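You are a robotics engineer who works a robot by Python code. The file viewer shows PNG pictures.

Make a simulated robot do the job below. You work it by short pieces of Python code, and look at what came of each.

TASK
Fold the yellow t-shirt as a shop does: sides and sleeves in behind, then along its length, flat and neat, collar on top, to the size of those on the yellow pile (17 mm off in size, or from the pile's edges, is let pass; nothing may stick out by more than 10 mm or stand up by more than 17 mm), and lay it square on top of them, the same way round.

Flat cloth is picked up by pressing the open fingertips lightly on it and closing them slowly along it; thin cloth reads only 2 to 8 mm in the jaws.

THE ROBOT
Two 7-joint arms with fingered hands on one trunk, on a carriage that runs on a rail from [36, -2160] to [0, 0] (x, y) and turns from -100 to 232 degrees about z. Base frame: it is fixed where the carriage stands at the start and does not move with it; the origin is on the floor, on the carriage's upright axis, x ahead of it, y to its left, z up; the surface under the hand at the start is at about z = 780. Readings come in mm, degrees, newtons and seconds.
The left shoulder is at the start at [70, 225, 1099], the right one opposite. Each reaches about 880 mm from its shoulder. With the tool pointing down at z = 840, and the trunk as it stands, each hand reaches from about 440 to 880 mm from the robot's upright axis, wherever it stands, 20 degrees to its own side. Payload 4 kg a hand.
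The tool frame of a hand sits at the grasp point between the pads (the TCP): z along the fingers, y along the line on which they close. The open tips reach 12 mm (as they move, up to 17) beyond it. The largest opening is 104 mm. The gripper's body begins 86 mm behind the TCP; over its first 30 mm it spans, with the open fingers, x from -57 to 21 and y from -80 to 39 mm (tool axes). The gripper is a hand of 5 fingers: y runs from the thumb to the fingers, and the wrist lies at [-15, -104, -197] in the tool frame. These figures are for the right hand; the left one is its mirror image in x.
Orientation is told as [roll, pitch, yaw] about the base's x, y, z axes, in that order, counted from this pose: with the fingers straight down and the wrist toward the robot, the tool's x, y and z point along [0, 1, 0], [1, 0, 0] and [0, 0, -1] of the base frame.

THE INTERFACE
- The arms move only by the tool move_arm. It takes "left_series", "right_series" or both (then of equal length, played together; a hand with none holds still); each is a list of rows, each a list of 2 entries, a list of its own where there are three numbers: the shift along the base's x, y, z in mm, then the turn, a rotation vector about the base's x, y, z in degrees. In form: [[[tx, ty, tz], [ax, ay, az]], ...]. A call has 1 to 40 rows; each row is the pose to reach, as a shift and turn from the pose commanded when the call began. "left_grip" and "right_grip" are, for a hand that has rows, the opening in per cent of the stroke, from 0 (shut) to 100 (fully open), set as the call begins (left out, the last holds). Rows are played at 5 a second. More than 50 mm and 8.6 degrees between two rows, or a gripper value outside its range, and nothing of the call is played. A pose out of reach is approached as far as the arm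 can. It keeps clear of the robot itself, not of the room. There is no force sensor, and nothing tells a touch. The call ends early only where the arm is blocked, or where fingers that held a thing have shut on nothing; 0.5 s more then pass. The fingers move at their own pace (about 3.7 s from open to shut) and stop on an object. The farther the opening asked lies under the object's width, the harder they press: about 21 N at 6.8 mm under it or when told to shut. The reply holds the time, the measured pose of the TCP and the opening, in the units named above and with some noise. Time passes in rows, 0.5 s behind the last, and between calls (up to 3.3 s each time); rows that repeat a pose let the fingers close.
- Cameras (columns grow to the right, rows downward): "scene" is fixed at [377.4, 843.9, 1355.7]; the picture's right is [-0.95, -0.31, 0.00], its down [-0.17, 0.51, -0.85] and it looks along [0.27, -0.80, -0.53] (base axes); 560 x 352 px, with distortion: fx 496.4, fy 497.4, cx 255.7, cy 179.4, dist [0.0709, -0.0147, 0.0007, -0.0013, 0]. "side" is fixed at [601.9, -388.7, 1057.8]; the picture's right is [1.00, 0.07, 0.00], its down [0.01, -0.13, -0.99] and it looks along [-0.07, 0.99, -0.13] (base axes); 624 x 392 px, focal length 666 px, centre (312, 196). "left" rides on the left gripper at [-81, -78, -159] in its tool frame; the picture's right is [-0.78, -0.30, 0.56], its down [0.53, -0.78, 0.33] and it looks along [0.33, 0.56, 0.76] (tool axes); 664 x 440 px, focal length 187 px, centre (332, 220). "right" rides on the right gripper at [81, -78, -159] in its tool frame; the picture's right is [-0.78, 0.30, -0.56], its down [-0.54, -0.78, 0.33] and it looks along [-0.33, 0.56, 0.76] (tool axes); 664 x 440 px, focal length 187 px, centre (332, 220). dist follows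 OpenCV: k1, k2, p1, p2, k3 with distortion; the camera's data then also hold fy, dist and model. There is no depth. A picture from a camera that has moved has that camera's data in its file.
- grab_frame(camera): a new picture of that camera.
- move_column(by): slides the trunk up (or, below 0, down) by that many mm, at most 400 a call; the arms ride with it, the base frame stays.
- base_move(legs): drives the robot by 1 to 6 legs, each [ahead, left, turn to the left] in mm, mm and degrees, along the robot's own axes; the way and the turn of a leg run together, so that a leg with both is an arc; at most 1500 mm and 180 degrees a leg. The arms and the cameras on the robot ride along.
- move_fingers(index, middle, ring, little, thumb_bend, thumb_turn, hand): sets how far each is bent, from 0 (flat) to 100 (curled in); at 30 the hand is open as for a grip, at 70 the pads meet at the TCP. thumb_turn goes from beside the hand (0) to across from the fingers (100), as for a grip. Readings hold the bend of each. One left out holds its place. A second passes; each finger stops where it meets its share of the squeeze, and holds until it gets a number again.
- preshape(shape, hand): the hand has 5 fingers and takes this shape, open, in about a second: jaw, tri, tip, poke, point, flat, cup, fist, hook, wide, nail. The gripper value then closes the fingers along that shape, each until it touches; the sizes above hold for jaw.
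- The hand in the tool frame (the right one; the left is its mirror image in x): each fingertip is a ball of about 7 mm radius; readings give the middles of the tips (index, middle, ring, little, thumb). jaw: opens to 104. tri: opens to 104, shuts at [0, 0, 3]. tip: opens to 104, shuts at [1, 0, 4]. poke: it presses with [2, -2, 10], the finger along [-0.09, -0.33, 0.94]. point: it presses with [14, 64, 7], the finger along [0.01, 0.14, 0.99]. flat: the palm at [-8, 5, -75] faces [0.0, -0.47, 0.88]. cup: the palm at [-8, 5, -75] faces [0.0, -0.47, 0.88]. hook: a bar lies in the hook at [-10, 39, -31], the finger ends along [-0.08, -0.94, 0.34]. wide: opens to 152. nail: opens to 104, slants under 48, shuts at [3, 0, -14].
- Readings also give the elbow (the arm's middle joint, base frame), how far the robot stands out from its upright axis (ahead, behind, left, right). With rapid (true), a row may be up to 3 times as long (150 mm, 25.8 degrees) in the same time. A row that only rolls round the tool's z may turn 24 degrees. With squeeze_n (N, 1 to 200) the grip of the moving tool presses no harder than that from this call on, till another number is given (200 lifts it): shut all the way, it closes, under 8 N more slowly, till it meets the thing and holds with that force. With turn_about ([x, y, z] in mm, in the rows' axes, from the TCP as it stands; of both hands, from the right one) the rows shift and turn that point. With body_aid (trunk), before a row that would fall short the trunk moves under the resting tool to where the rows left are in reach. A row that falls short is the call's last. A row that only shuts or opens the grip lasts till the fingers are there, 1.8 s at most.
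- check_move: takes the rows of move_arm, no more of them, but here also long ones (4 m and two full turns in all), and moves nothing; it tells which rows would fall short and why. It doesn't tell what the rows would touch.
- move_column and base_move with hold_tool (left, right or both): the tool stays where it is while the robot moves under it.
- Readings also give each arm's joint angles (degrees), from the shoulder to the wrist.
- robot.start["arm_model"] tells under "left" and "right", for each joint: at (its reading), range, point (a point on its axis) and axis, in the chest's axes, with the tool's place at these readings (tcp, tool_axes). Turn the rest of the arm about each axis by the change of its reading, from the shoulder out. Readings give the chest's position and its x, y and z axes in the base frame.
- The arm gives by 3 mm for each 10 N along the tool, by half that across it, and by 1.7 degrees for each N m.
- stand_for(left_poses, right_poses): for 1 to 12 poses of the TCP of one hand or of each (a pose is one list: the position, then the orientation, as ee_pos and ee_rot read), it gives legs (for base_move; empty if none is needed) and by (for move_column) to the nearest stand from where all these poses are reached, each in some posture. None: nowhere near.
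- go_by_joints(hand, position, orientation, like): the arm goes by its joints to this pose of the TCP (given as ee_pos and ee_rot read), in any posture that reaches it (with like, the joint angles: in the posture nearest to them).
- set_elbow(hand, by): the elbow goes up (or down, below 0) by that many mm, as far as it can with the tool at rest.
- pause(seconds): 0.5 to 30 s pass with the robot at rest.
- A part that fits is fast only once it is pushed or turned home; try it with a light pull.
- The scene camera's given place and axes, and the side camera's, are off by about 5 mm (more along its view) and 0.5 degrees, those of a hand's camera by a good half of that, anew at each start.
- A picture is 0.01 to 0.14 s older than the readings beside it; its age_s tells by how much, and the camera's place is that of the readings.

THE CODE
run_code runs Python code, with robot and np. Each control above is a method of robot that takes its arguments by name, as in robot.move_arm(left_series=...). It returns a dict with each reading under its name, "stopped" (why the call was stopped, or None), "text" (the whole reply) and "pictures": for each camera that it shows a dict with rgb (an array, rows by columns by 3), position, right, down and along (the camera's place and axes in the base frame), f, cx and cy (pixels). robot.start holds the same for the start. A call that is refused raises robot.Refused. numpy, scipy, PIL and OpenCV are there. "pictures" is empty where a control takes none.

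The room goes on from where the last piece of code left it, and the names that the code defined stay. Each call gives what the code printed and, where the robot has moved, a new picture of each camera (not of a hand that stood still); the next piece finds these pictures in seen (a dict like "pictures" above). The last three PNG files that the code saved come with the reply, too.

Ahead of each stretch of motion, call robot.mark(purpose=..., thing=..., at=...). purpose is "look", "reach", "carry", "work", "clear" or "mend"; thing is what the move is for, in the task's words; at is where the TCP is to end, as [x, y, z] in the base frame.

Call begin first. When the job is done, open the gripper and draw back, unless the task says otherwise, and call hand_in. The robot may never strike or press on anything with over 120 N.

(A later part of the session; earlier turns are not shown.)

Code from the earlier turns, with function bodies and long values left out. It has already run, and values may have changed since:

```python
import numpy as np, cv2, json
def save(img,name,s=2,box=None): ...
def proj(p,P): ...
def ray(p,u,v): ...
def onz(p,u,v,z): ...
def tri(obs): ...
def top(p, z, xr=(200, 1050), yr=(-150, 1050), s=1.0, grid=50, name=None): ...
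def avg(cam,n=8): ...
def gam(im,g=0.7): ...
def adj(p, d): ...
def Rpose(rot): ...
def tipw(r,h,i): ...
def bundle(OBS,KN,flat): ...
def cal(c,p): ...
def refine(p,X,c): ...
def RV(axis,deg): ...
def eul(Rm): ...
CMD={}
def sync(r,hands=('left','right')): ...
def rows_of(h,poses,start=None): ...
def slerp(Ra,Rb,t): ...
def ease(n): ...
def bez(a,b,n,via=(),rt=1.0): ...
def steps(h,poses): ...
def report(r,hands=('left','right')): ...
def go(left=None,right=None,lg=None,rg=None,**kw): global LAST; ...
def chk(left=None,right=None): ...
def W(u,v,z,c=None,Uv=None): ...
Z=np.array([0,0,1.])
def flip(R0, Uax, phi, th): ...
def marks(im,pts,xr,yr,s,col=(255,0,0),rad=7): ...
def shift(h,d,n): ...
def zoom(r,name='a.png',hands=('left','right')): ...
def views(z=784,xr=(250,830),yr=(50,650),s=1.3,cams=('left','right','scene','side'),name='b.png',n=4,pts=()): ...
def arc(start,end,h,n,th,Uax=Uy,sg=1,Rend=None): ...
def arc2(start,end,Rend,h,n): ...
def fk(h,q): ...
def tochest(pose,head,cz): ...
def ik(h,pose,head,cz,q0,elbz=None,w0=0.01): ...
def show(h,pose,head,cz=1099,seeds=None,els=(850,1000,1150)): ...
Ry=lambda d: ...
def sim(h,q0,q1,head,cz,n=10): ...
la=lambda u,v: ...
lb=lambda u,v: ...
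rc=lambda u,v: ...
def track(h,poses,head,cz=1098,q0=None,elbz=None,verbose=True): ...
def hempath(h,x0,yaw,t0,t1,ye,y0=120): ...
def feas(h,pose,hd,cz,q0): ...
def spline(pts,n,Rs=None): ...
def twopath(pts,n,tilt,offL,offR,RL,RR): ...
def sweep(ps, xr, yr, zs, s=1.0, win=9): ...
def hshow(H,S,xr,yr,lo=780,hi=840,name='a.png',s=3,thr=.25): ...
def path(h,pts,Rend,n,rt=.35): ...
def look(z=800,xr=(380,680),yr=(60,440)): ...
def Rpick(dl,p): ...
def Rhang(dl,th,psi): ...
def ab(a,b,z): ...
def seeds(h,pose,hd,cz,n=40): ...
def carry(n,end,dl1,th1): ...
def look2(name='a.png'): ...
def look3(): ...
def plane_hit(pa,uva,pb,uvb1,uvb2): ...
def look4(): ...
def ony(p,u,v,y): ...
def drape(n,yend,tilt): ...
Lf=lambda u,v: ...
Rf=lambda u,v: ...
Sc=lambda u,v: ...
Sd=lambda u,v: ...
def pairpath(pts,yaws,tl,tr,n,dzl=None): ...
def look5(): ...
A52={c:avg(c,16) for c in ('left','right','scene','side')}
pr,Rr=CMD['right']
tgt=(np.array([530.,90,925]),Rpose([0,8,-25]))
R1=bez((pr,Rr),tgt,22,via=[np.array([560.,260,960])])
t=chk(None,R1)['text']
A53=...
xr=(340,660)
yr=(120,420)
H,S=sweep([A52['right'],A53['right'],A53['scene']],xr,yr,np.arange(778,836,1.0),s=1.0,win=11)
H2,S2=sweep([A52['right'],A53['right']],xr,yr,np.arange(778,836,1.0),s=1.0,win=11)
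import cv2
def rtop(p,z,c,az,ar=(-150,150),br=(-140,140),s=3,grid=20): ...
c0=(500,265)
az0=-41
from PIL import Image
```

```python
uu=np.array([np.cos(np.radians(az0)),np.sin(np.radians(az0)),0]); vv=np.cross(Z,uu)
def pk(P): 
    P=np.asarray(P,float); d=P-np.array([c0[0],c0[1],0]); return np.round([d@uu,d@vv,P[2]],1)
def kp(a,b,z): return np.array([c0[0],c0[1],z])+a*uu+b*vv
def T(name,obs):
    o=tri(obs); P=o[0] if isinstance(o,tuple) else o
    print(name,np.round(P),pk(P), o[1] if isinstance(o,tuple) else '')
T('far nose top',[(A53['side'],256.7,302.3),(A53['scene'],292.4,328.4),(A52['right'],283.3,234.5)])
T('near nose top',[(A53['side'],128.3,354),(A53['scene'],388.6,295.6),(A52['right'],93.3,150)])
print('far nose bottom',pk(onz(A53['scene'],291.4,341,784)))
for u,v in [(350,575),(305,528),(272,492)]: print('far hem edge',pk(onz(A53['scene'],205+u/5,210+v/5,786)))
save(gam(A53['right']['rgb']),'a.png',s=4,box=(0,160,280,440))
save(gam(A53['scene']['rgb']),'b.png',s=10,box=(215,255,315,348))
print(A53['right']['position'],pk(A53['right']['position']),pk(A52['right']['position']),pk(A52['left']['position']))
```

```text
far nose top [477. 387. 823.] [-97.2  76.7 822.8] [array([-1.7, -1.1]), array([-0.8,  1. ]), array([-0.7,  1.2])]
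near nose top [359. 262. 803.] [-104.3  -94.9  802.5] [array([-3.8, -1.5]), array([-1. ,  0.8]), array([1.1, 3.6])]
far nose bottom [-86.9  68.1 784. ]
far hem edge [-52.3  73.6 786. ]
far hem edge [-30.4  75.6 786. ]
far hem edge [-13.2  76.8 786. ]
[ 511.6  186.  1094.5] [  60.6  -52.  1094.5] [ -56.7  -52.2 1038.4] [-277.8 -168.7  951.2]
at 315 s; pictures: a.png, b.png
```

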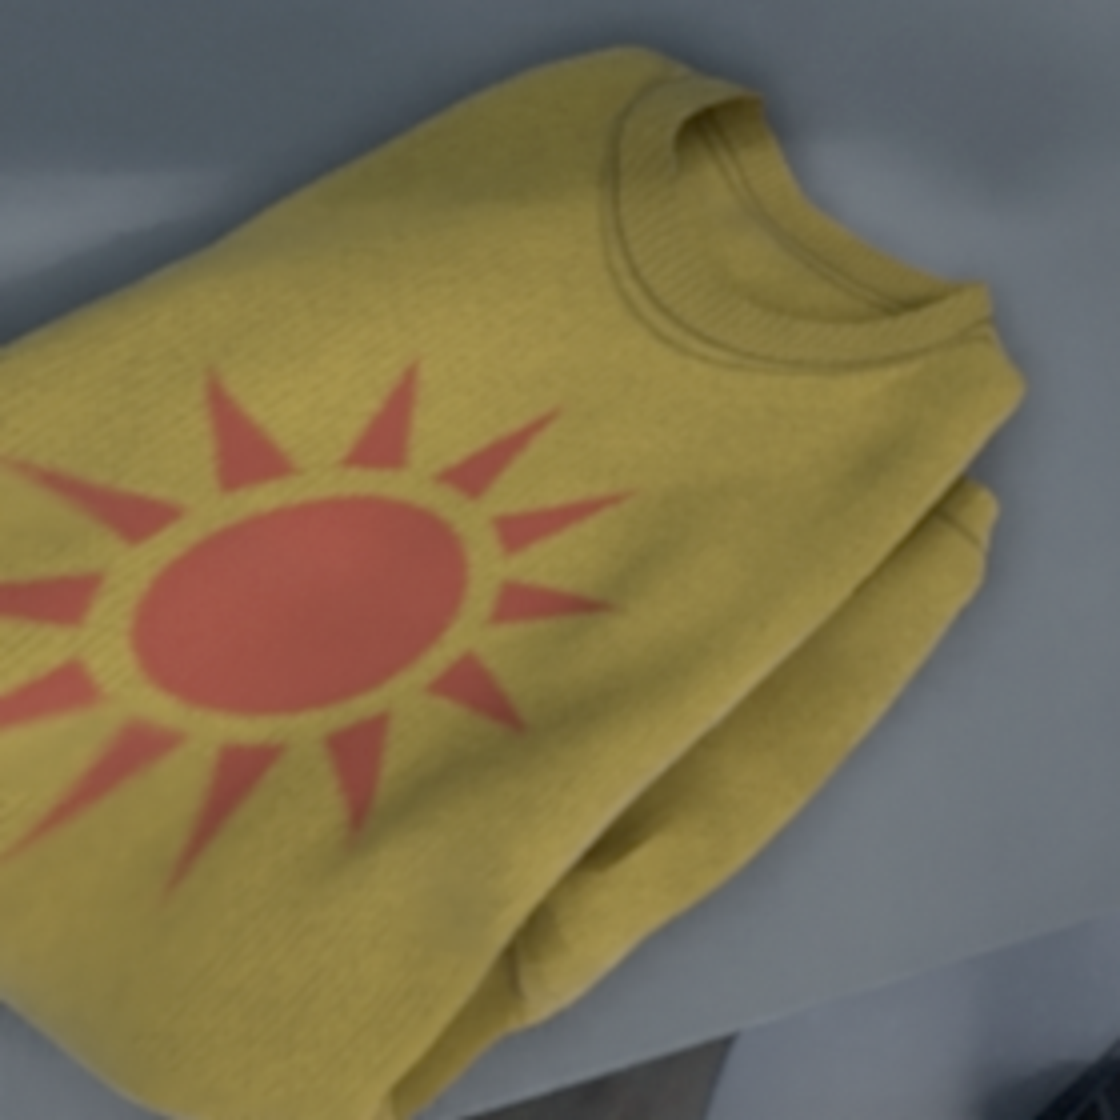

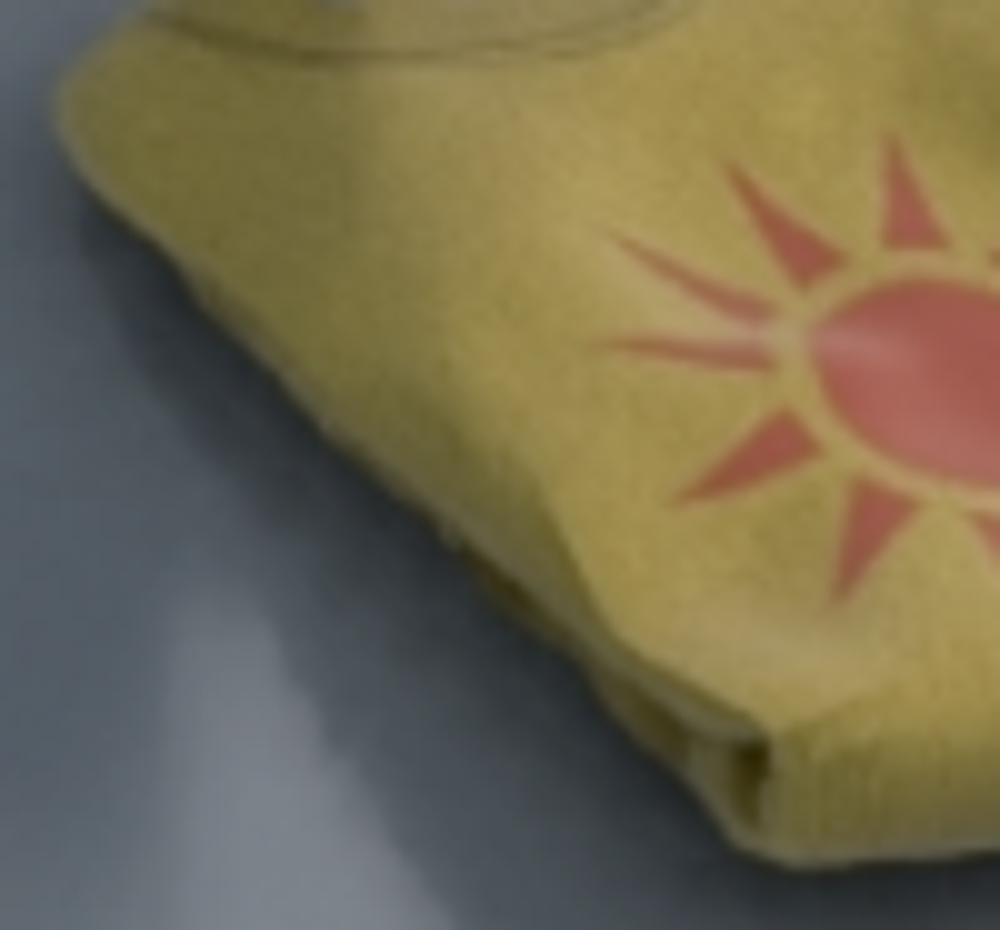

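```python
def onb(p,u,v,b):
    o,d=ray(p,u,v) if isinstance(ray(p,u,v),tuple) else (np.array(p['position']),ray(p,u,v))
    o=np.array(o,float); d=np.array(d,float)
    t=(b-(o-kp(0,0,0))@vv)/(d@vv); return o+t*d
for u,v in [(665,120),(668,180),(688,250),(698,330),(703,390),(742,440)]:
    print('collar edge (left cam)',pk(onb(A52['left'],295+u/7,210+v/7,-79)))
for u,v in [(775,100),(830,160),(875,220),(892,300),(897,380),(905,450)]:
    print('hem edge (left cam)',pk(onb(A52['left'],295+u/7,210+v/7,-113)))
for u,v in [(600,165),(660,225),(730,290),(800,335)]:
    print('collar edge (scene)',pk(onb(A53['scene'],205+u/5,210+v/5,-79)))
for u,v in [(630,150),(700,210),(770,270),(830,330)]:
    print('hem edge (scene)',pk(onb(A53['scene'],205+u/5,210+v/5,-110)))
for u,v in [(400,320),(480,375),(560,410),(640,410),(700,435),(770,495)]:
    print('collar edge (side)',pk(onb(A52['side'],115+u/7,320+v/7,-79)))
for u,v in [(390,370),(450,410),(530,470),(590,475),(700,460)]:
    print('cuff (side)',pk(onb(A52['side'],115+u/7,320+v/7,-76)))
for u,v in [(1020,385),(950,470),(850,560),(750,665),(640,785),(520,915),(440,1020)]:
    print('collar edge (right)',pk(onz(A53['right'],u/4,160+v/4,810)))
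for u,v in [(975,480),(997,510),(985,575),(880,710),(760,850),(650,925),(525,1025),(440,1075)]:
    print('hem edge (right)',pk(onz(A53['right'],u/4,160+v/4,790)))
```

```text
collar edge (left cam) [ 66.1 -79.  796. ]
collar edge (left cam) [ 26.5 -79.  800.1]
collar edge (left cam) [ -2.5 -79.  796.9]
collar edge (left cam) [-36.3 -79.  799. ]
collar edge (left cam) [-58.5 -79.  801.2]
collar edge (left cam) [-63.  -79.  790.3]
hem edge (left cam) [  22.2 -113.   803.3]
hem edge (left cam) [  19.8 -113.   783.3]
hem edge (left cam) [   8.6 -113.   770.3]
hem edge (left cam) [ -36.1 -113.   781. ]
hem edge (left cam) [ -75.9 -113.   794.8]
hem edge (left cam) [-101.2 -113.   802.7]
collar edge (scene) [ 30.5 -79.  816.6]
collar edge (scene) [ -1.9 -79.  814.3]
collar edge (scene) [-37.1 -79.  813.7]
collar edge (scene) [-68.9 -79.  820.4]
hem edge (scene) [  51.1 -110.   795.8]
hem edge (scene) [  12.8 -110.   796.5]
hem edge (scene) [ -23.  -110.   797.2]
hem edge (scene) [ -52.4 -110.   794.4]
collar edge (side) [-39.6 -79.  802.1]
collar edge (side) [-19.8 -79.  799.8]
collar edge (side) [-7.000e-01 -7.900e+01  8.005e+02]
collar edge (side) [ 17.8 -79.  806.1]
collar edge (side) [ 31.  -79.  806.6]
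collar edge (side) [ 45.9 -79.  803.1]
cuff (side) [-47.3 -76.  791.6]
cuff (side) [-32.1 -76.  790.1]
cuff (side) [-12.6 -76.  787.3]
cuff (side) [  1.7 -76.  791. ]
cuff (side) [ 26.8 -76.  801. ]
collar edge (right) [103.6 -71.1 810. ]
collar edge (right) [ 70.1 -75.8 810. ]
collar edge (right) [ 34.7 -74.7 810. ]
collar edge (right) [  1.9 -76.8 810. ]
collar edge (right) [-29.7 -79.7 810. ]
collar edge (right) [-59.1 -82.1 810. ]
collar edge (right) [-78.5 -86.6 810. ]
hem edge (right) [ 73.7 -86.1 790. ]
hem edge (right) [ 71.5 -99.3 790. ]
hem edge (right) [  54.5 -112.3  790. ]
hem edge (right) [   8.7 -117.3  790. ]
hem edge (right) [ -32.4 -119.3  790. ]
hem edge (right) [ -56.3 -110.8  790. ]
hem edge (right) [ -82. -105.  790.]
hem edge (right) [-95.2 -98.5 790. ]
at 315 s; pictures: none, as the robot has not moved
```

```python
for nm in ('RF','PT'):
    print(nm, np.round(eval(nm),2) if not isinstance(eval(nm),dict) else eval(nm))
def Rflat(az,tilt): return RV(Z,az)@Rpose([0,-28.5+tilt,0])
for tilt in (15,25,35):
    R=Rflat(49,tilt)
    off=R@np.array([-8,105,-20.])
    tgt=(kp(0,-118,800)-off,R)
    R1=bez(CMD['right'],tgt,16)
    print(tilt,np.round(tgt[0]),np.round(off),np.round(tgt[0]+R@np.array([-15,-104,-197.])),chk(None,R1)['text'][:200])
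```

```text
RF [[ 0.    0.88  0.48]
 [ 1.    0.    0.  ]
 [ 0.    0.48 -0.88]]
PT {'cfl': array([878.66802877, 336.95750563, 785.55048229]), 'cfu': array([944.22486894, 420.75749762, 784.72940294]), 'cnl': array([473.87501788, 378.42237334, 785.23566798]), 'cnu': array([426.25032339, 476.82756293, 783.79271255]), 'hem_far': array([815.08160285,  96.6805644 , 783.51342121]), 'hem_near': array([486.89159242, 130.52825433, 783.37637689]), 'neck_far': array([750.30097728, 551.75704831, 784.14650094]), 'neck_near': array([641.18618769, 562.96354509, 784.40905465]), 'p_cfar': array([674.34293509, 856.19149706, 811.41128568]), 'p_cnear': array([658.12661843, 753.33749489, 813.74221771]), 'p_foldfar': array([468.33123131, 912.54272659, 818.48051313]), 'p_foldnear': array([443.03944311, 743.44067698, 816.91178002]), 'p_hemnear': array([636.24465141, 706.03033323, 783.38568932]), 'p_shfar': array([652.60893902, 889.7585603 , 822.12852499]), 'p_shnear': array([631.57822626, 721.67600125, 814.12918063]), 'pit_far': array([843.32786676, 354.3926405 , 783.84101983]), 'pit_near': array([511.24714867, 390.07065839, 783.6681908 ]), 'sh_far': array([830.25781505, 502.4563249 , 784.03179012]), 'sh_near': array([553.31855718, 532.96400561, 783.53627212]), 'sun': array([506.68650642, 829.6397759 , 816.19664402])}
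every row is in reach
right fingertips at the last pose, as now bent (base frame): [[364.0, 131.0, 758.0], [377.0, 119.0, 758.0], [389.0, 108.0, 762.0], [400.0, 98.0, 774.0], [336.0, 89.0, 747.0]]
15 [353. 108. 756.] [70. 68. 44.] [267. -13. 923.] every row is in reach
right fingertips at the last pose, as now bent (base frame): [[364.0, 131.0, 758.0], [377.0, 119.0, 758.0], [389.0, 108.0, 762.0], [400.0, 98.0, 774.0], [336.0, 89.0, 747.0]]
every row is in reach
right fingertips at the last pose, as now bent (base frame): [[360.0, 126.0, 771.0], [373.0, 115.0, 771.0], [385.0, 104.0, 775.0], [397.0, 95.0, 787.0], [332.0, 83.0, 769.0]]
25 [349. 103. 774.] [74. 73. 26.] [284.   6. 964.] every row is in reach
right fingertips at the last pose, as now bent (base frame): [[360.0, 126.0, 771.0], [373.0, 115.0, 771.0], [385.0, 104.0, 775.0], [397.0, 95.0, 787.0], [332.0, 83.0, 769.0]]
every row is in reach
right fingertips at the last pose, as now bent (base frame): [[358.0, 123.0, 785.0], [371.0, 112.0, 785.0], [383.0, 102.0, 789.0], [397.0, 94.0, 801.0], [329.0, 81.0, 792.0]]
35 [347. 101. 792.] [76. 75.  8.] [ 305.   30. 1000.] every row is in reach
right fingertips at the last pose, as now bent (base frame): [[358.0, 123.0, 785.0], [371.0, 112.0, 785.0], [383.0, 102.0, 789.0], [397.0, 94.0, 801.0], [329.0, 81.0, 792.0]]
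at 315 s; pictures: scene, side
```

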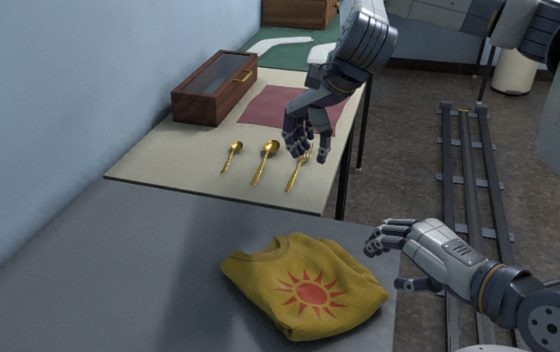

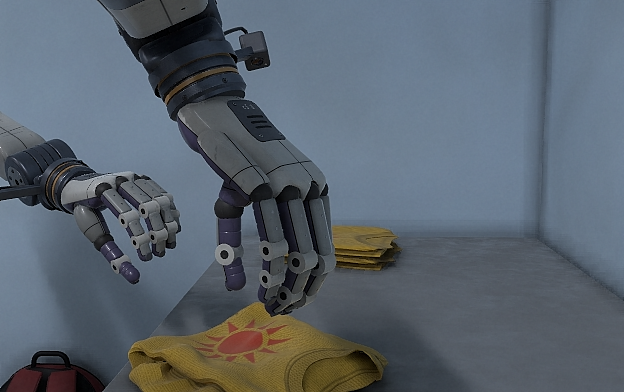

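```python
robot.mark(purpose='mend',thing='yellow t-shirt',at=[353,108,770])
r=robot.preshape(shape='flat',hand='right'); LAST=r
print(r['right_fingertips'],r['right_bend'])
FT=np.array(r['right_fingertips'])
for tilt in (10,15,20,25):
    R=Rflat(0,tilt); print(tilt,np.round(FT@R.T,1).tolist())
```

```text
[[12.1, 94.5, -21.8], [-11.2, 100.2, -14.1], [-31.9, 91.3, -18.7], [-53.4, 70.5, -31.8], [44.9, 54.5, -46.2]] [3.0, 4.0, 6.0, 9.0, 33.0, 21.0]
10 [[82.7, 12.1, 50.7], [90.5, -11.2, 45.2], [80.6, -31.9, 46.7], [56.8, -53.4, 52.5], [37.0, 44.9, 61.1]]
15 [[86.8, 12.1, 43.3], [94.1, -11.2, 37.1], [84.4, -31.9, 39.5], [61.1, -53.4, 47.4], [42.2, 44.9, 57.6]]
20 [[90.2, 12.1, 35.5], [97.0, -11.2, 28.8], [87.5, -31.9, 32.0], [65.0, -53.4, 41.9], [47.1, 44.9, 53.7]]
25 [[93.0, 12.1, 27.5], [99.2, -11.2, 20.2], [90.0, -31.9, 24.2], [68.4, -53.4, 36.0], [51.6, 44.9, 49.4]]
at 316 s; pictures: scene, right, side
```

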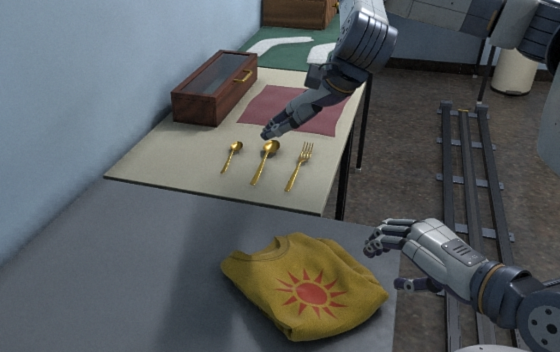

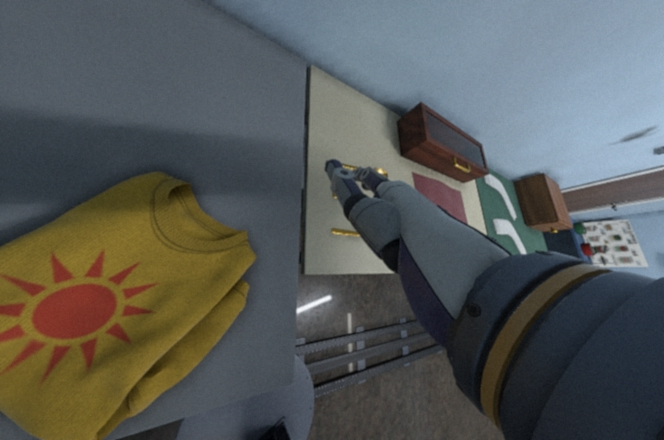

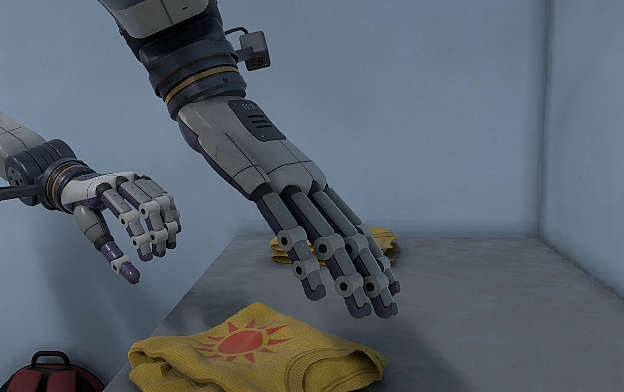

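```python
R=Rflat(49,14)
mt=FT[1]
tgt=(kp(-10,-128,803)-R@mt,R)
R1=bez(CMD['right'],tgt,18,via=[tgt[0]+np.array([10,-15,110.])],rt=0.8)
t=chk(None,R1)['text']; 
for p_,R_ in R1[::2]: print(np.round(p_+R_@mt))
if 'every row is in reach' in t:
    r=go(None,R1); LAST=r
    FT=np.array(r['right_fingertips']); print(FT,[pk(tipw(r,'right',i)) for i in range(5)])
    A54={c:avg(c,8) for c in ('left','right','scene','side')}
    save(gam(A54['right']['rgb']),'a.png',s=4,box=(200,80,460,280))
    save(gam(A54['left']['rgb']),'b.png',s=5,box=(295,180,495,345))
    save(gam(A54['scene']['rgb']),'c.png',s=5,box=(225,200,425,350))
```

```text
right hand would fall short: row 10, 11, 12, 13, 14, 15, 16, 17, 18 (row 10: joint 4 at its end (1 is at the shoulder); short by 16.0 mm and 6.0 degrees; another posture of the arm reaches the last pose; with body_aid the robot looks for a place from which the rows are in reach)
right fingertips at the last pose, as now bent (base frame): [[386.0, 184.0, 809.0], [409.0, 176.0, 803.0], [418.0, 154.0, 805.0], [419.0, 123.0, 812.0], [332.0, 171.0, 822.0]]
[608.  42. 923.]
[584.  56. 917.]
[554.  76. 909.]
[521.  99. 897.]
[488. 123. 884.]
[455. 145. 867.]
[426. 165. 850.]
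[413. 171. 829.]
[409. 174. 810.]
at 316 s; pictures: scene, side
```

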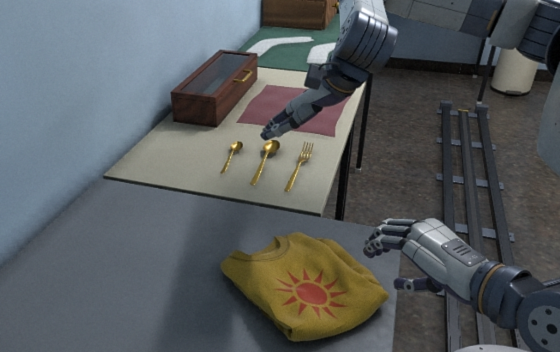

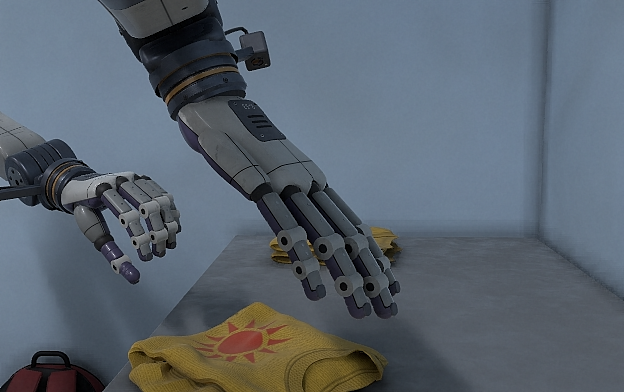

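```python
for h_ in (70,55,40,25):
    R1=bez(CMD['right'],tgt,18,via=[tgt[0]+np.array([25,5,h_])],rt=1.0)
    t=chk(None,R1)['text']
    if 'every row is in reach' in t: break
print(h_)
for p_,R_ in R1[1::2]: print(np.round(p_+R_@mt), pk(p_+R_@mt))
if 'every row is in reach' in t:
    r=go(None,R1); LAST=r
    FT=np.array(r['right_fingertips']); print(FT,[pk(tipw(r,'right',i)) for i in range(5)])
    A54={c:avg(c,8) for c in ('left','right','scene','side')}
    save(gam(A54['right']['rgb']),'a.png',s=4,box=(200,80,460,280))
    save(gam(A54['left']['rgb']),'b.png',s=5,box=(295,180,495,345))
    save(gam(A54['scene']['rgb']),'c.png',s=5,box=(225,200,425,350))
```

```text
every row is in reach
right fingertips at the last pose, as now bent (base frame): [[386.0, 184.0, 809.0], [409.0, 176.0, 803.0], [418.0, 154.0, 805.0], [419.0, 123.0, 812.0], [332.0, 171.0, 822.0]]
70
[598.  49. 914.] [215.6 -98.7 914.3]
[573.  66. 900.] [ 185.5 -102.7  900. ]
[544.  86. 884.] [ 150.5 -106.7  883.7]
[513. 107. 867.] [ 113.9 -110.5  866.8]
[484. 127. 850.] [  78.6 -114.2  850.3]
[458. 145. 835.] [  47.2 -118.   835. ]
[436. 159. 822.] [  21.4 -121.8  821.6]
[420. 169. 811.] [   2.3 -125.3  810.7]
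[408. 175. 803.] [ -10. -128.  803.]
["right joints allow a turn about the tool's z of: [60.0, -80.0]"]
t 319.8 stopped None chest z 1098.3
right [338.7 111.3 764.3] [0.0, -14.7, 49.1] err [ 0.  -0.5  0. ] [ 0.2 -0.1  0.1] open 0.0 bend [0.0, 0.0, 0.0, 1.0, 70.0, 0.0]
   tips [[386.4, 185.0, 812.8], [411.0, 176.8, 808.8], [421.7, 155.6, 812.7], [334.6, 169.7, 823.7]] joints [85.3, 27.2, -132.8, 142.5, -1.0, -85.2, 114.1] elbow [499.0, -169.0, 1059.0]
[[ 12.2  96.4 -24.9]
 [-11.8 105.  -18.5]
 [-33.7  97.2 -24.5]
 [-54.   74.8 -37.4]
 [ 41.3  55.2 -46.9]] [array([ -33.3, -134.9,  812.8]), array([  -9.3, -124.9,  808.8]), array([  12.6, -134. ,  812.7]), array([  33. , -158.9,  819.5]), array([ -62.3, -180.4,  823.7])]
at 320 s; pictures: scene, right, side, a.png, b.png, c.png
```

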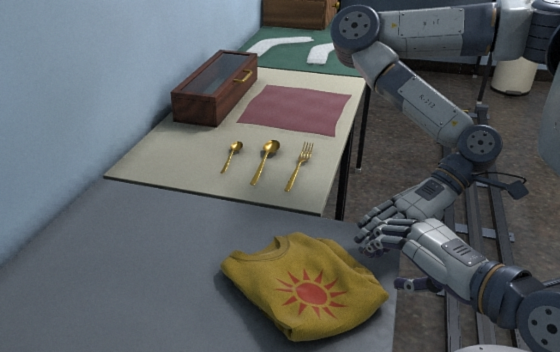

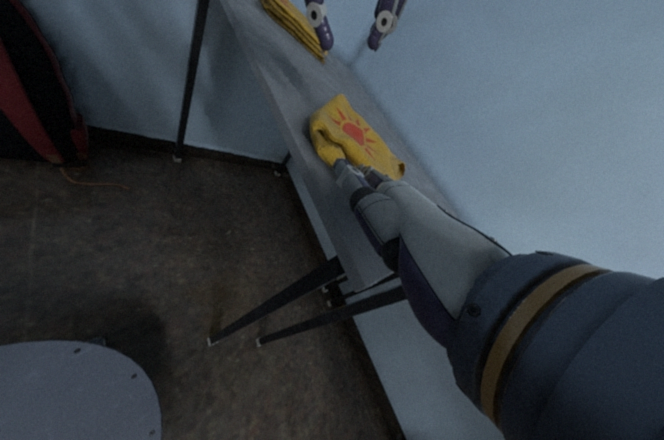

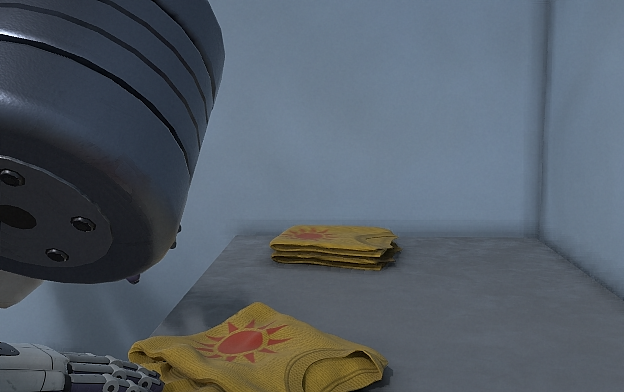

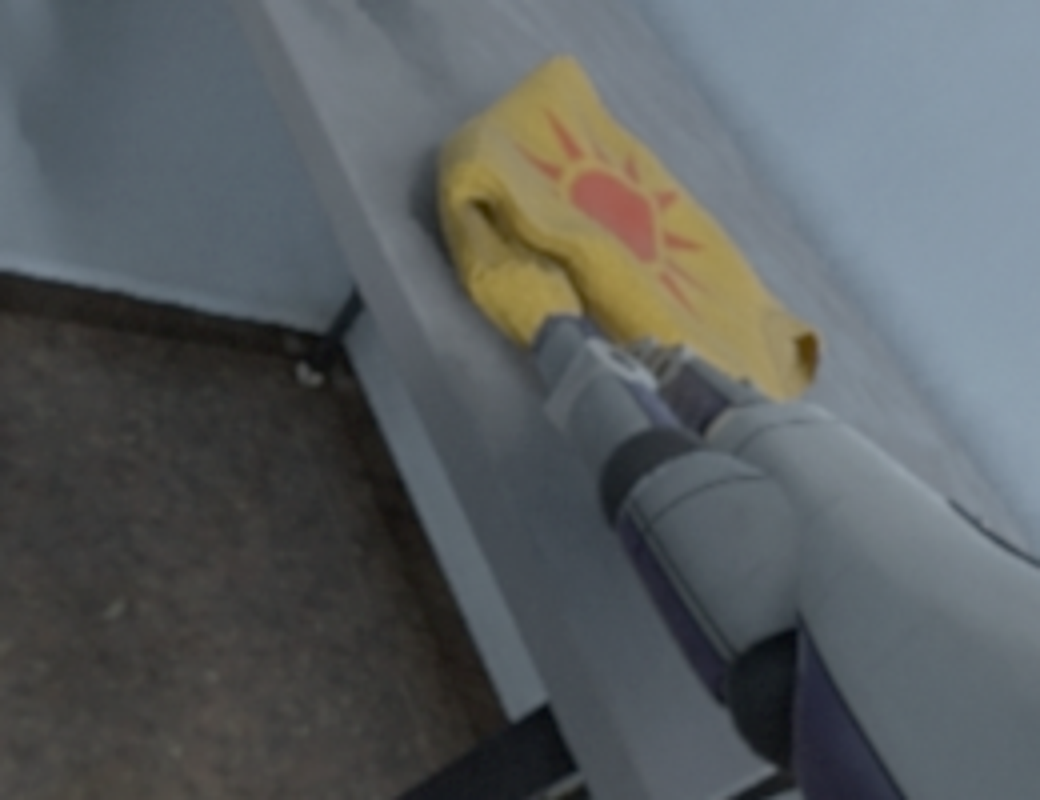

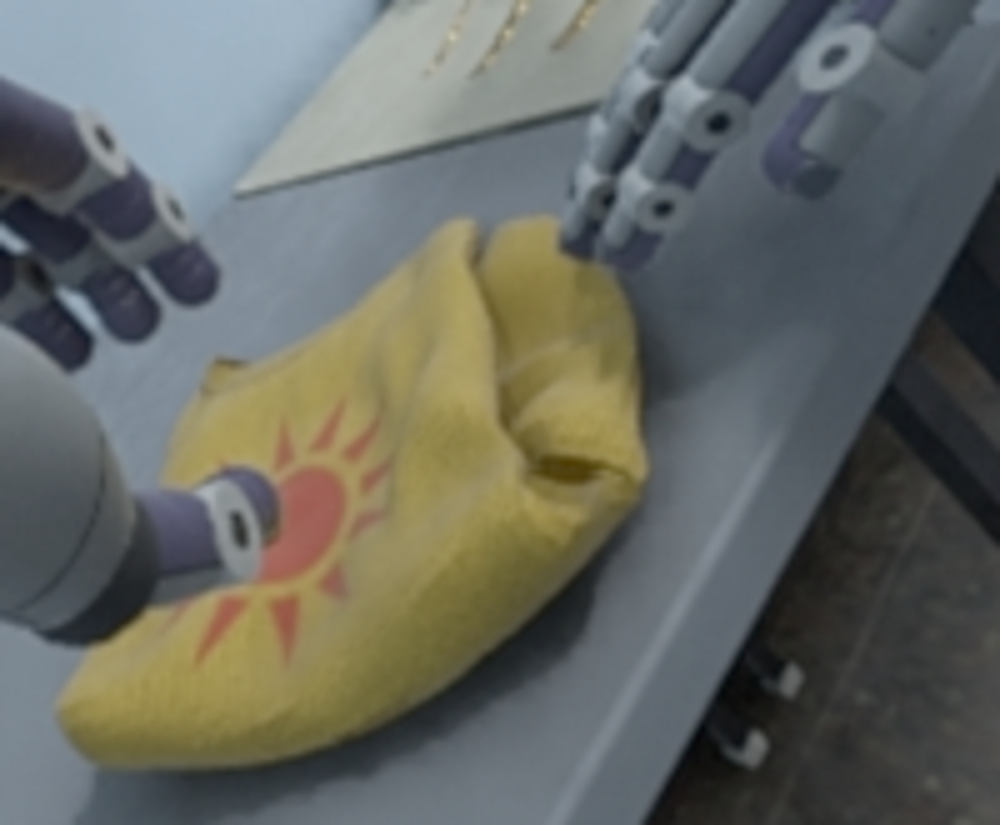

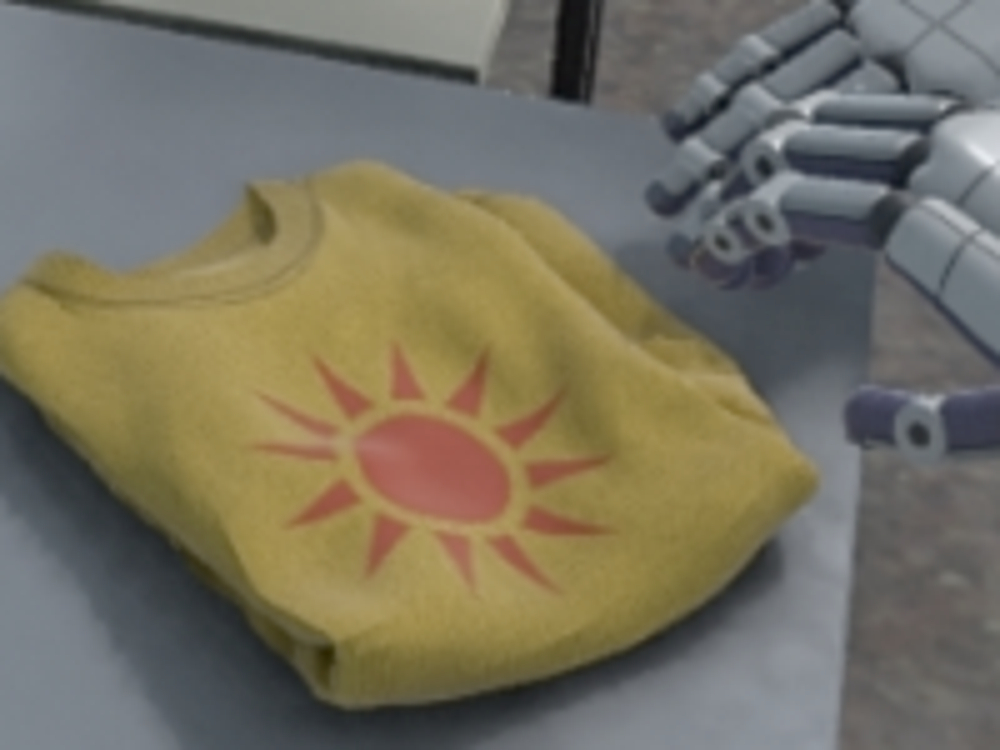

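```python
mt=FT[1]
R=Rflat(49,11)
def tp(a,b,z,R=R): return (kp(a,b,z)-R@mt,R)
R1=bez(CMD['right'],tp(-10,-113,792.5),4,via=[tp(-10,-115,800)[0]])+[tp(-10,b,792.5) for b in np.linspace(-109,-84,7)]
robot.mark(purpose='mend',thing='yellow t-shirt',at=list(np.round(R1[-1][0])))
r=go(None,R1); LAST=r
print([pk(tipw(r,'right',i)) for i in range(5)])
def look6():
    global AA
    AA={c:avg(c,8) for c in ('left','right','scene','side')}
    save(gam(AA['side']['rgb']),'a.png',s=3.5,box=(110,280,410,392))
    save(gam(AA['left']['rgb']),'b.png',s=5,box=(295,180,495,345))
    save(gam(AA['scene']['rgb']),'c.png',s=5,box=(215,200,425,350))
look6()
```

```text
["right joints allow a turn about the tool's z of: [50.0, -210.0]"]
t 322.4 stopped None chest z 1097.6
right [366.  144.3 743.2] [0.0, -17.4, 49.1] err [-0.4 -0.2 -0.1] [-0.1  0.1  0.1] open 0.0 bend [0.0, 0.0, 0.0, 1.0, 70.0, 0.0]
   tips [[412.1, 216.2, 795.8], [436.9, 208.1, 792.3], [447.4, 186.8, 795.6], [360.1, 200.6, 804.5]] joints [75.2, 31.3, -123.1, 134.1, -5.0, -79.3, 104.4] elbow [489.0, -196.0, 1011.0]
[array([-34.3, -94.5, 795.8]), array([-10.3, -84.3, 792.3]), array([ 11.6, -93.5, 795.6]), array([  32. , -118.7,  801.3]), array([ -63.3, -140.4,  804.5])]
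at 322 s; pictures: scene, right, side, a.png, b.png, c.png
```

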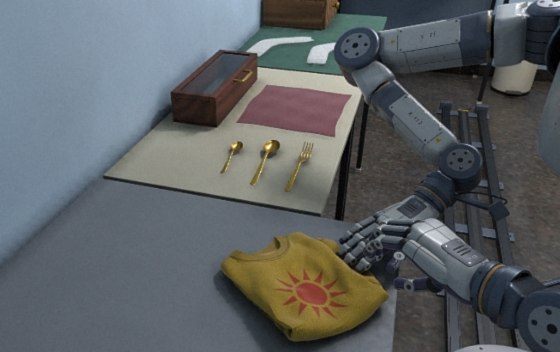

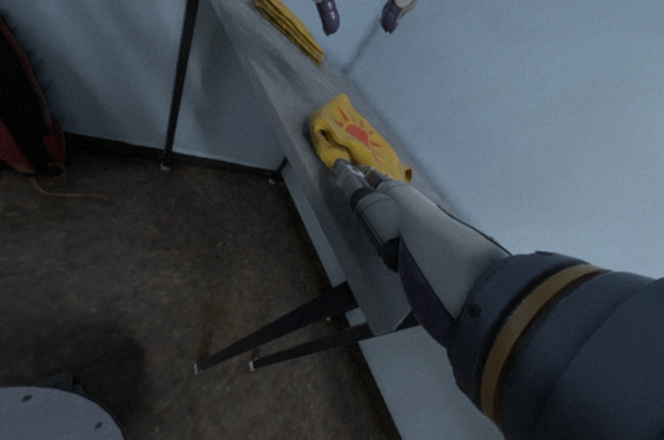

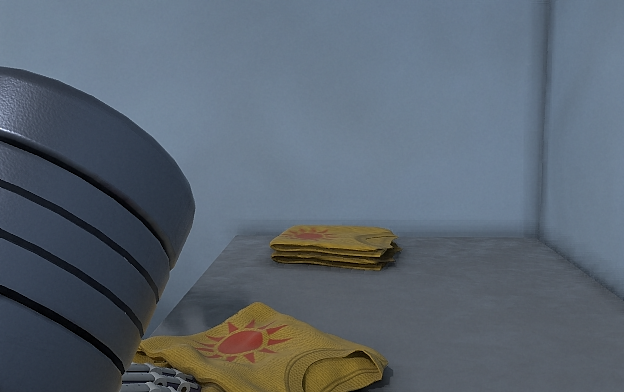

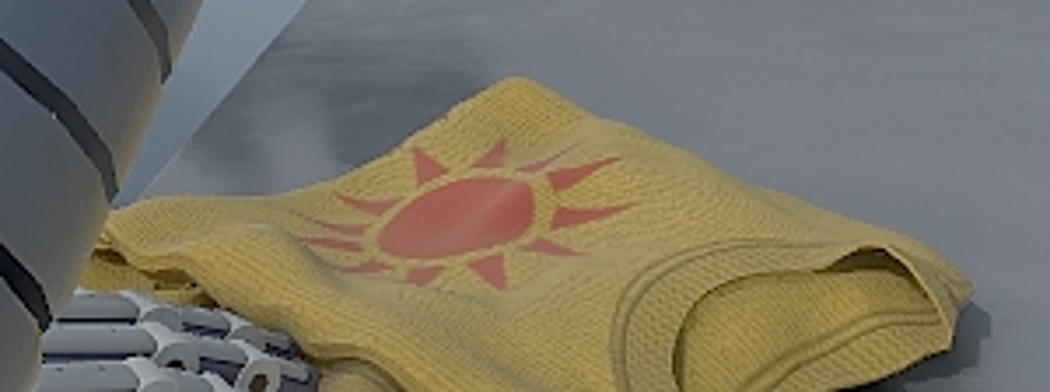

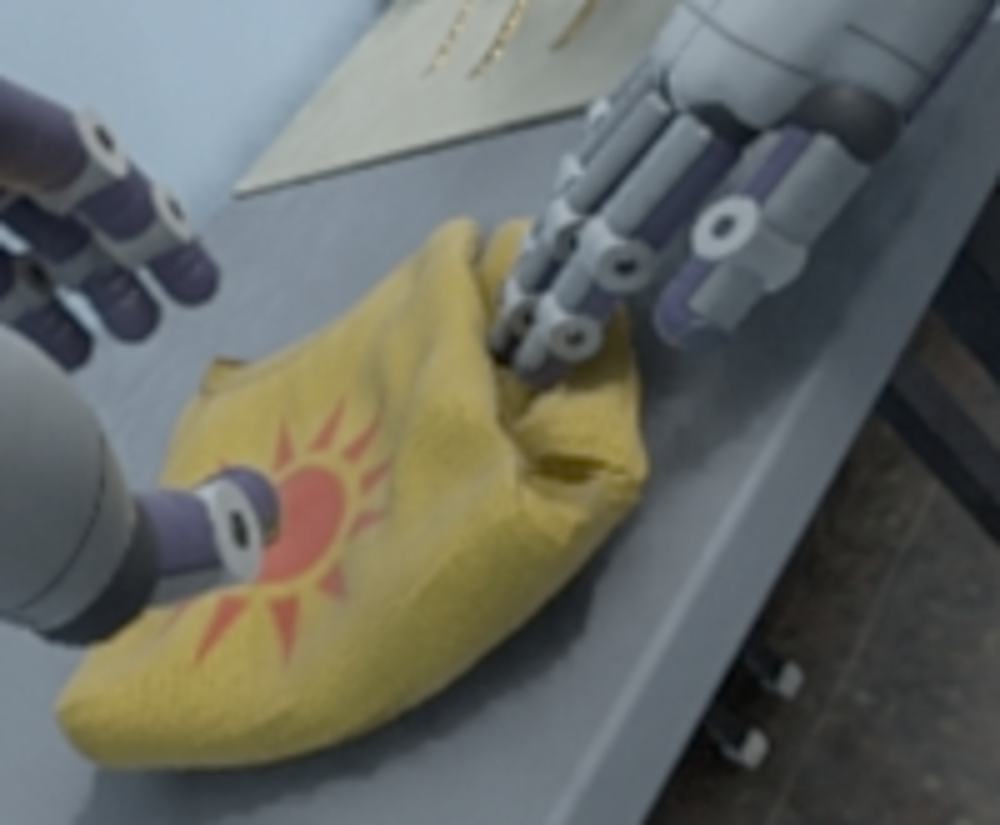

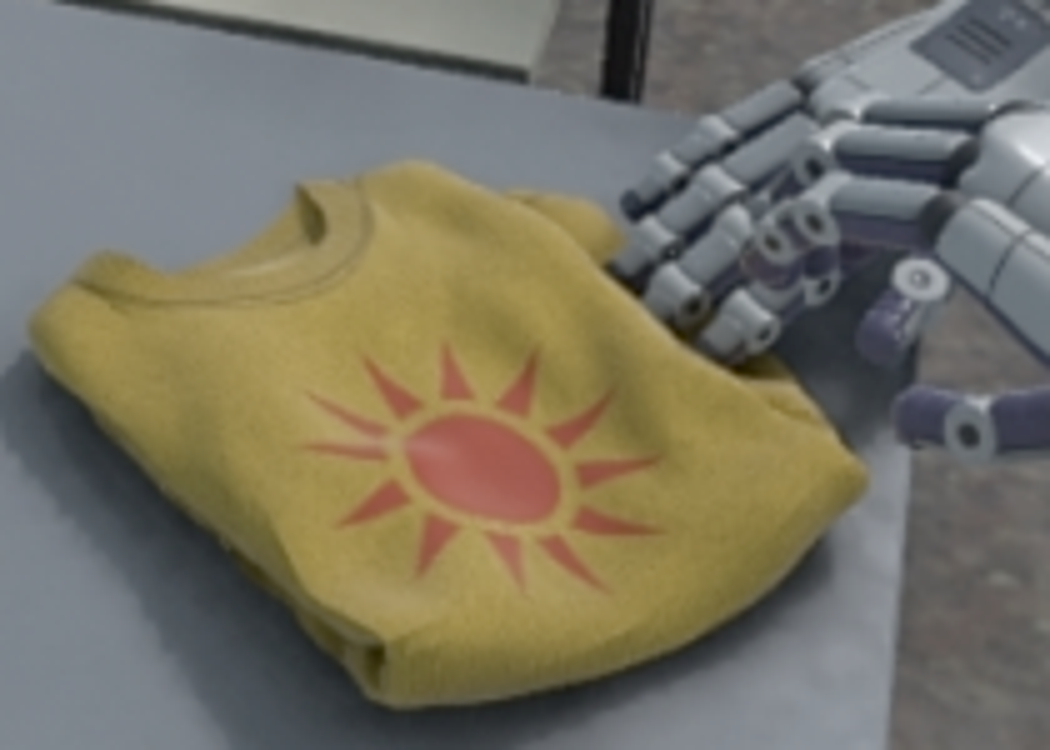

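```python
R1=[tp(-10,-92,796),tp(-10,-102,798),tp(-10,-109,796)]
r=go(None,R1)
r=robot.move_fingers(index=3,ring=3,little=6,hand='right'); LAST=r
print([pk(tipw(r,'right',i)) for i in range(5)], r['right_bend'])
AA0={c:avg(c,8) for c in ('left','scene')}
```

```text
["right joints allow a turn about the tool's z of: [40.0, -230.0]"]
t 323.3 stopped None chest z 1098.6
right [349.7 124.8 747. ] [0.0, -17.4, 49.1] err [-0.3 -0.9  0.2] [-0.1  0.1  0.1] open 0.0 bend [0.0, 0.0, 0.0, 1.0, 70.0, 0.0]
   tips [[395.8, 196.7, 799.6], [420.6, 188.6, 796.1], [431.1, 167.3, 799.4], [343.8, 181.1, 808.3]] joints [74.1, 32.4, -125.1, 137.9, -7.9, -82.8, 104.9] elbow [487.0, -204.0, 1007.0]
[array([ -33.2, -121.8,  794.4]), array([ -10. , -109.5,  796. ]), array([  10.2, -119.2,  795. ]), array([  33. , -145. ,  799.6]), array([ -63. , -165.6,  808.2])] [3.0, 0.0, 3.0, 6.0, 70.0, 0.0]
at 324 s; pictures: scene, right, side
```

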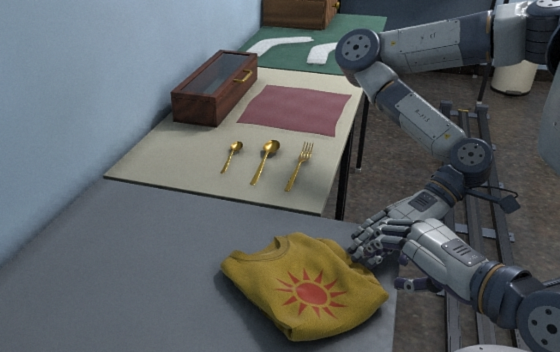

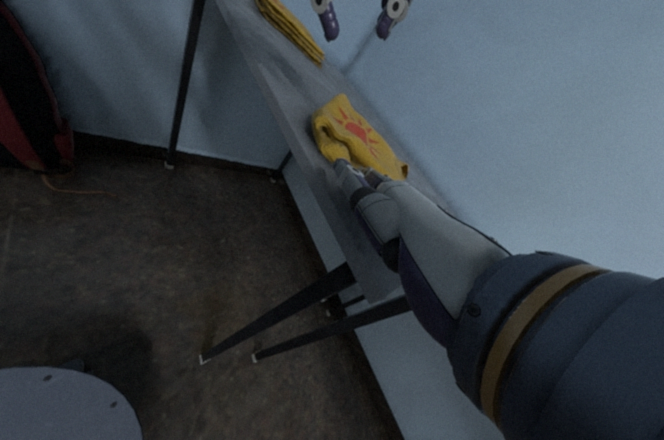

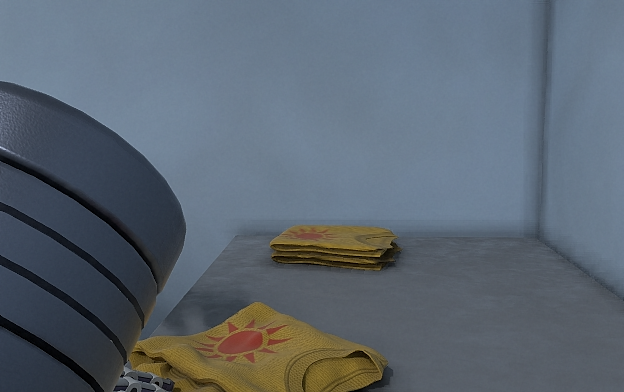

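```python
R1=[tp(-10,-104,794),tp(-10,-103,790.5),tp(-10,-102,789.3)]
r=go(None,R1)
print([pk(tipw(r,'right',i)) for i in range(5)], r['right_bend'])
R1=[tp(-10,b,789.3) for b in np.linspace(-99,-78,7)]
r=go(None,R1); LAST=r
print([pk(tipw(r,'right',i)) for i in range(5)], r['right_bend'])
look6()
```

```text
["right joints allow a turn about the tool's z of: [40.0, -210.0]"]
t 325.2 stopped None chest z 1098.6
right [354.8 130.5 740.3] [0.0, -17.4, 49.1] err [ 0.2 -0.4  0.2] [-0.1  0.1  0.1] open 39.0 bend [3.0, 0.0, 3.0, 6.0, 70.0, 0.0]
   tips [[400.2, 200.3, 787.8], [425.7, 195.5, 791.4], [434.6, 173.7, 788.4], [348.9, 186.8, 801.6]] joints [73.7, 32.1, -124.8, 136.0, -7.9, -81.3, 104.8] elbow [486.0, -202.0, 1004.0]
[array([ -32.9, -114.3,  787.8]), array([ -10.5, -101.2,  791.4]), array([  10.5, -111.8,  788.4]), array([  33.4, -137.6,  793. ]), array([ -62.7, -158.2,  801.6])] [3.0, 0.0, 3.0, 6.0, 70.0, 0.0]
["right joints allow a turn about the tool's z of: [50.0, -220.0]"]
t 327.0 stopped None chest z 1099.2
right [370.4 149.2 740.4] [0.0, -17.4, 49.1] err [0.1 0.1 0.3] [-0.1  0.1  0.1] open 39.0 bend [3.0, 0.0, 3.0, 6.0, 70.0, 0.0]
   tips [[415.8, 219.0, 787.9], [441.3, 214.2, 791.5], [450.2, 192.4, 788.5], [364.5, 205.5, 801.7]] joints [75.3, 30.8, -123.1, 132.6, -4.9, -78.2, 104.8] elbow [489.0, -193.0, 1012.0]
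[array([-33.4, -90. , 787.9]), array([-11. , -76.8, 791.5]), array([ 10. , -87.5, 788.5]), array([  32.9, -113.3,  793.1]), array([ -63.2, -133.8,  801.7])] [3.0, 0.0, 3.0, 6.0, 70.0, 0.0]
at 327 s; pictures: scene, right, side, a.png, b.png, c.png
```

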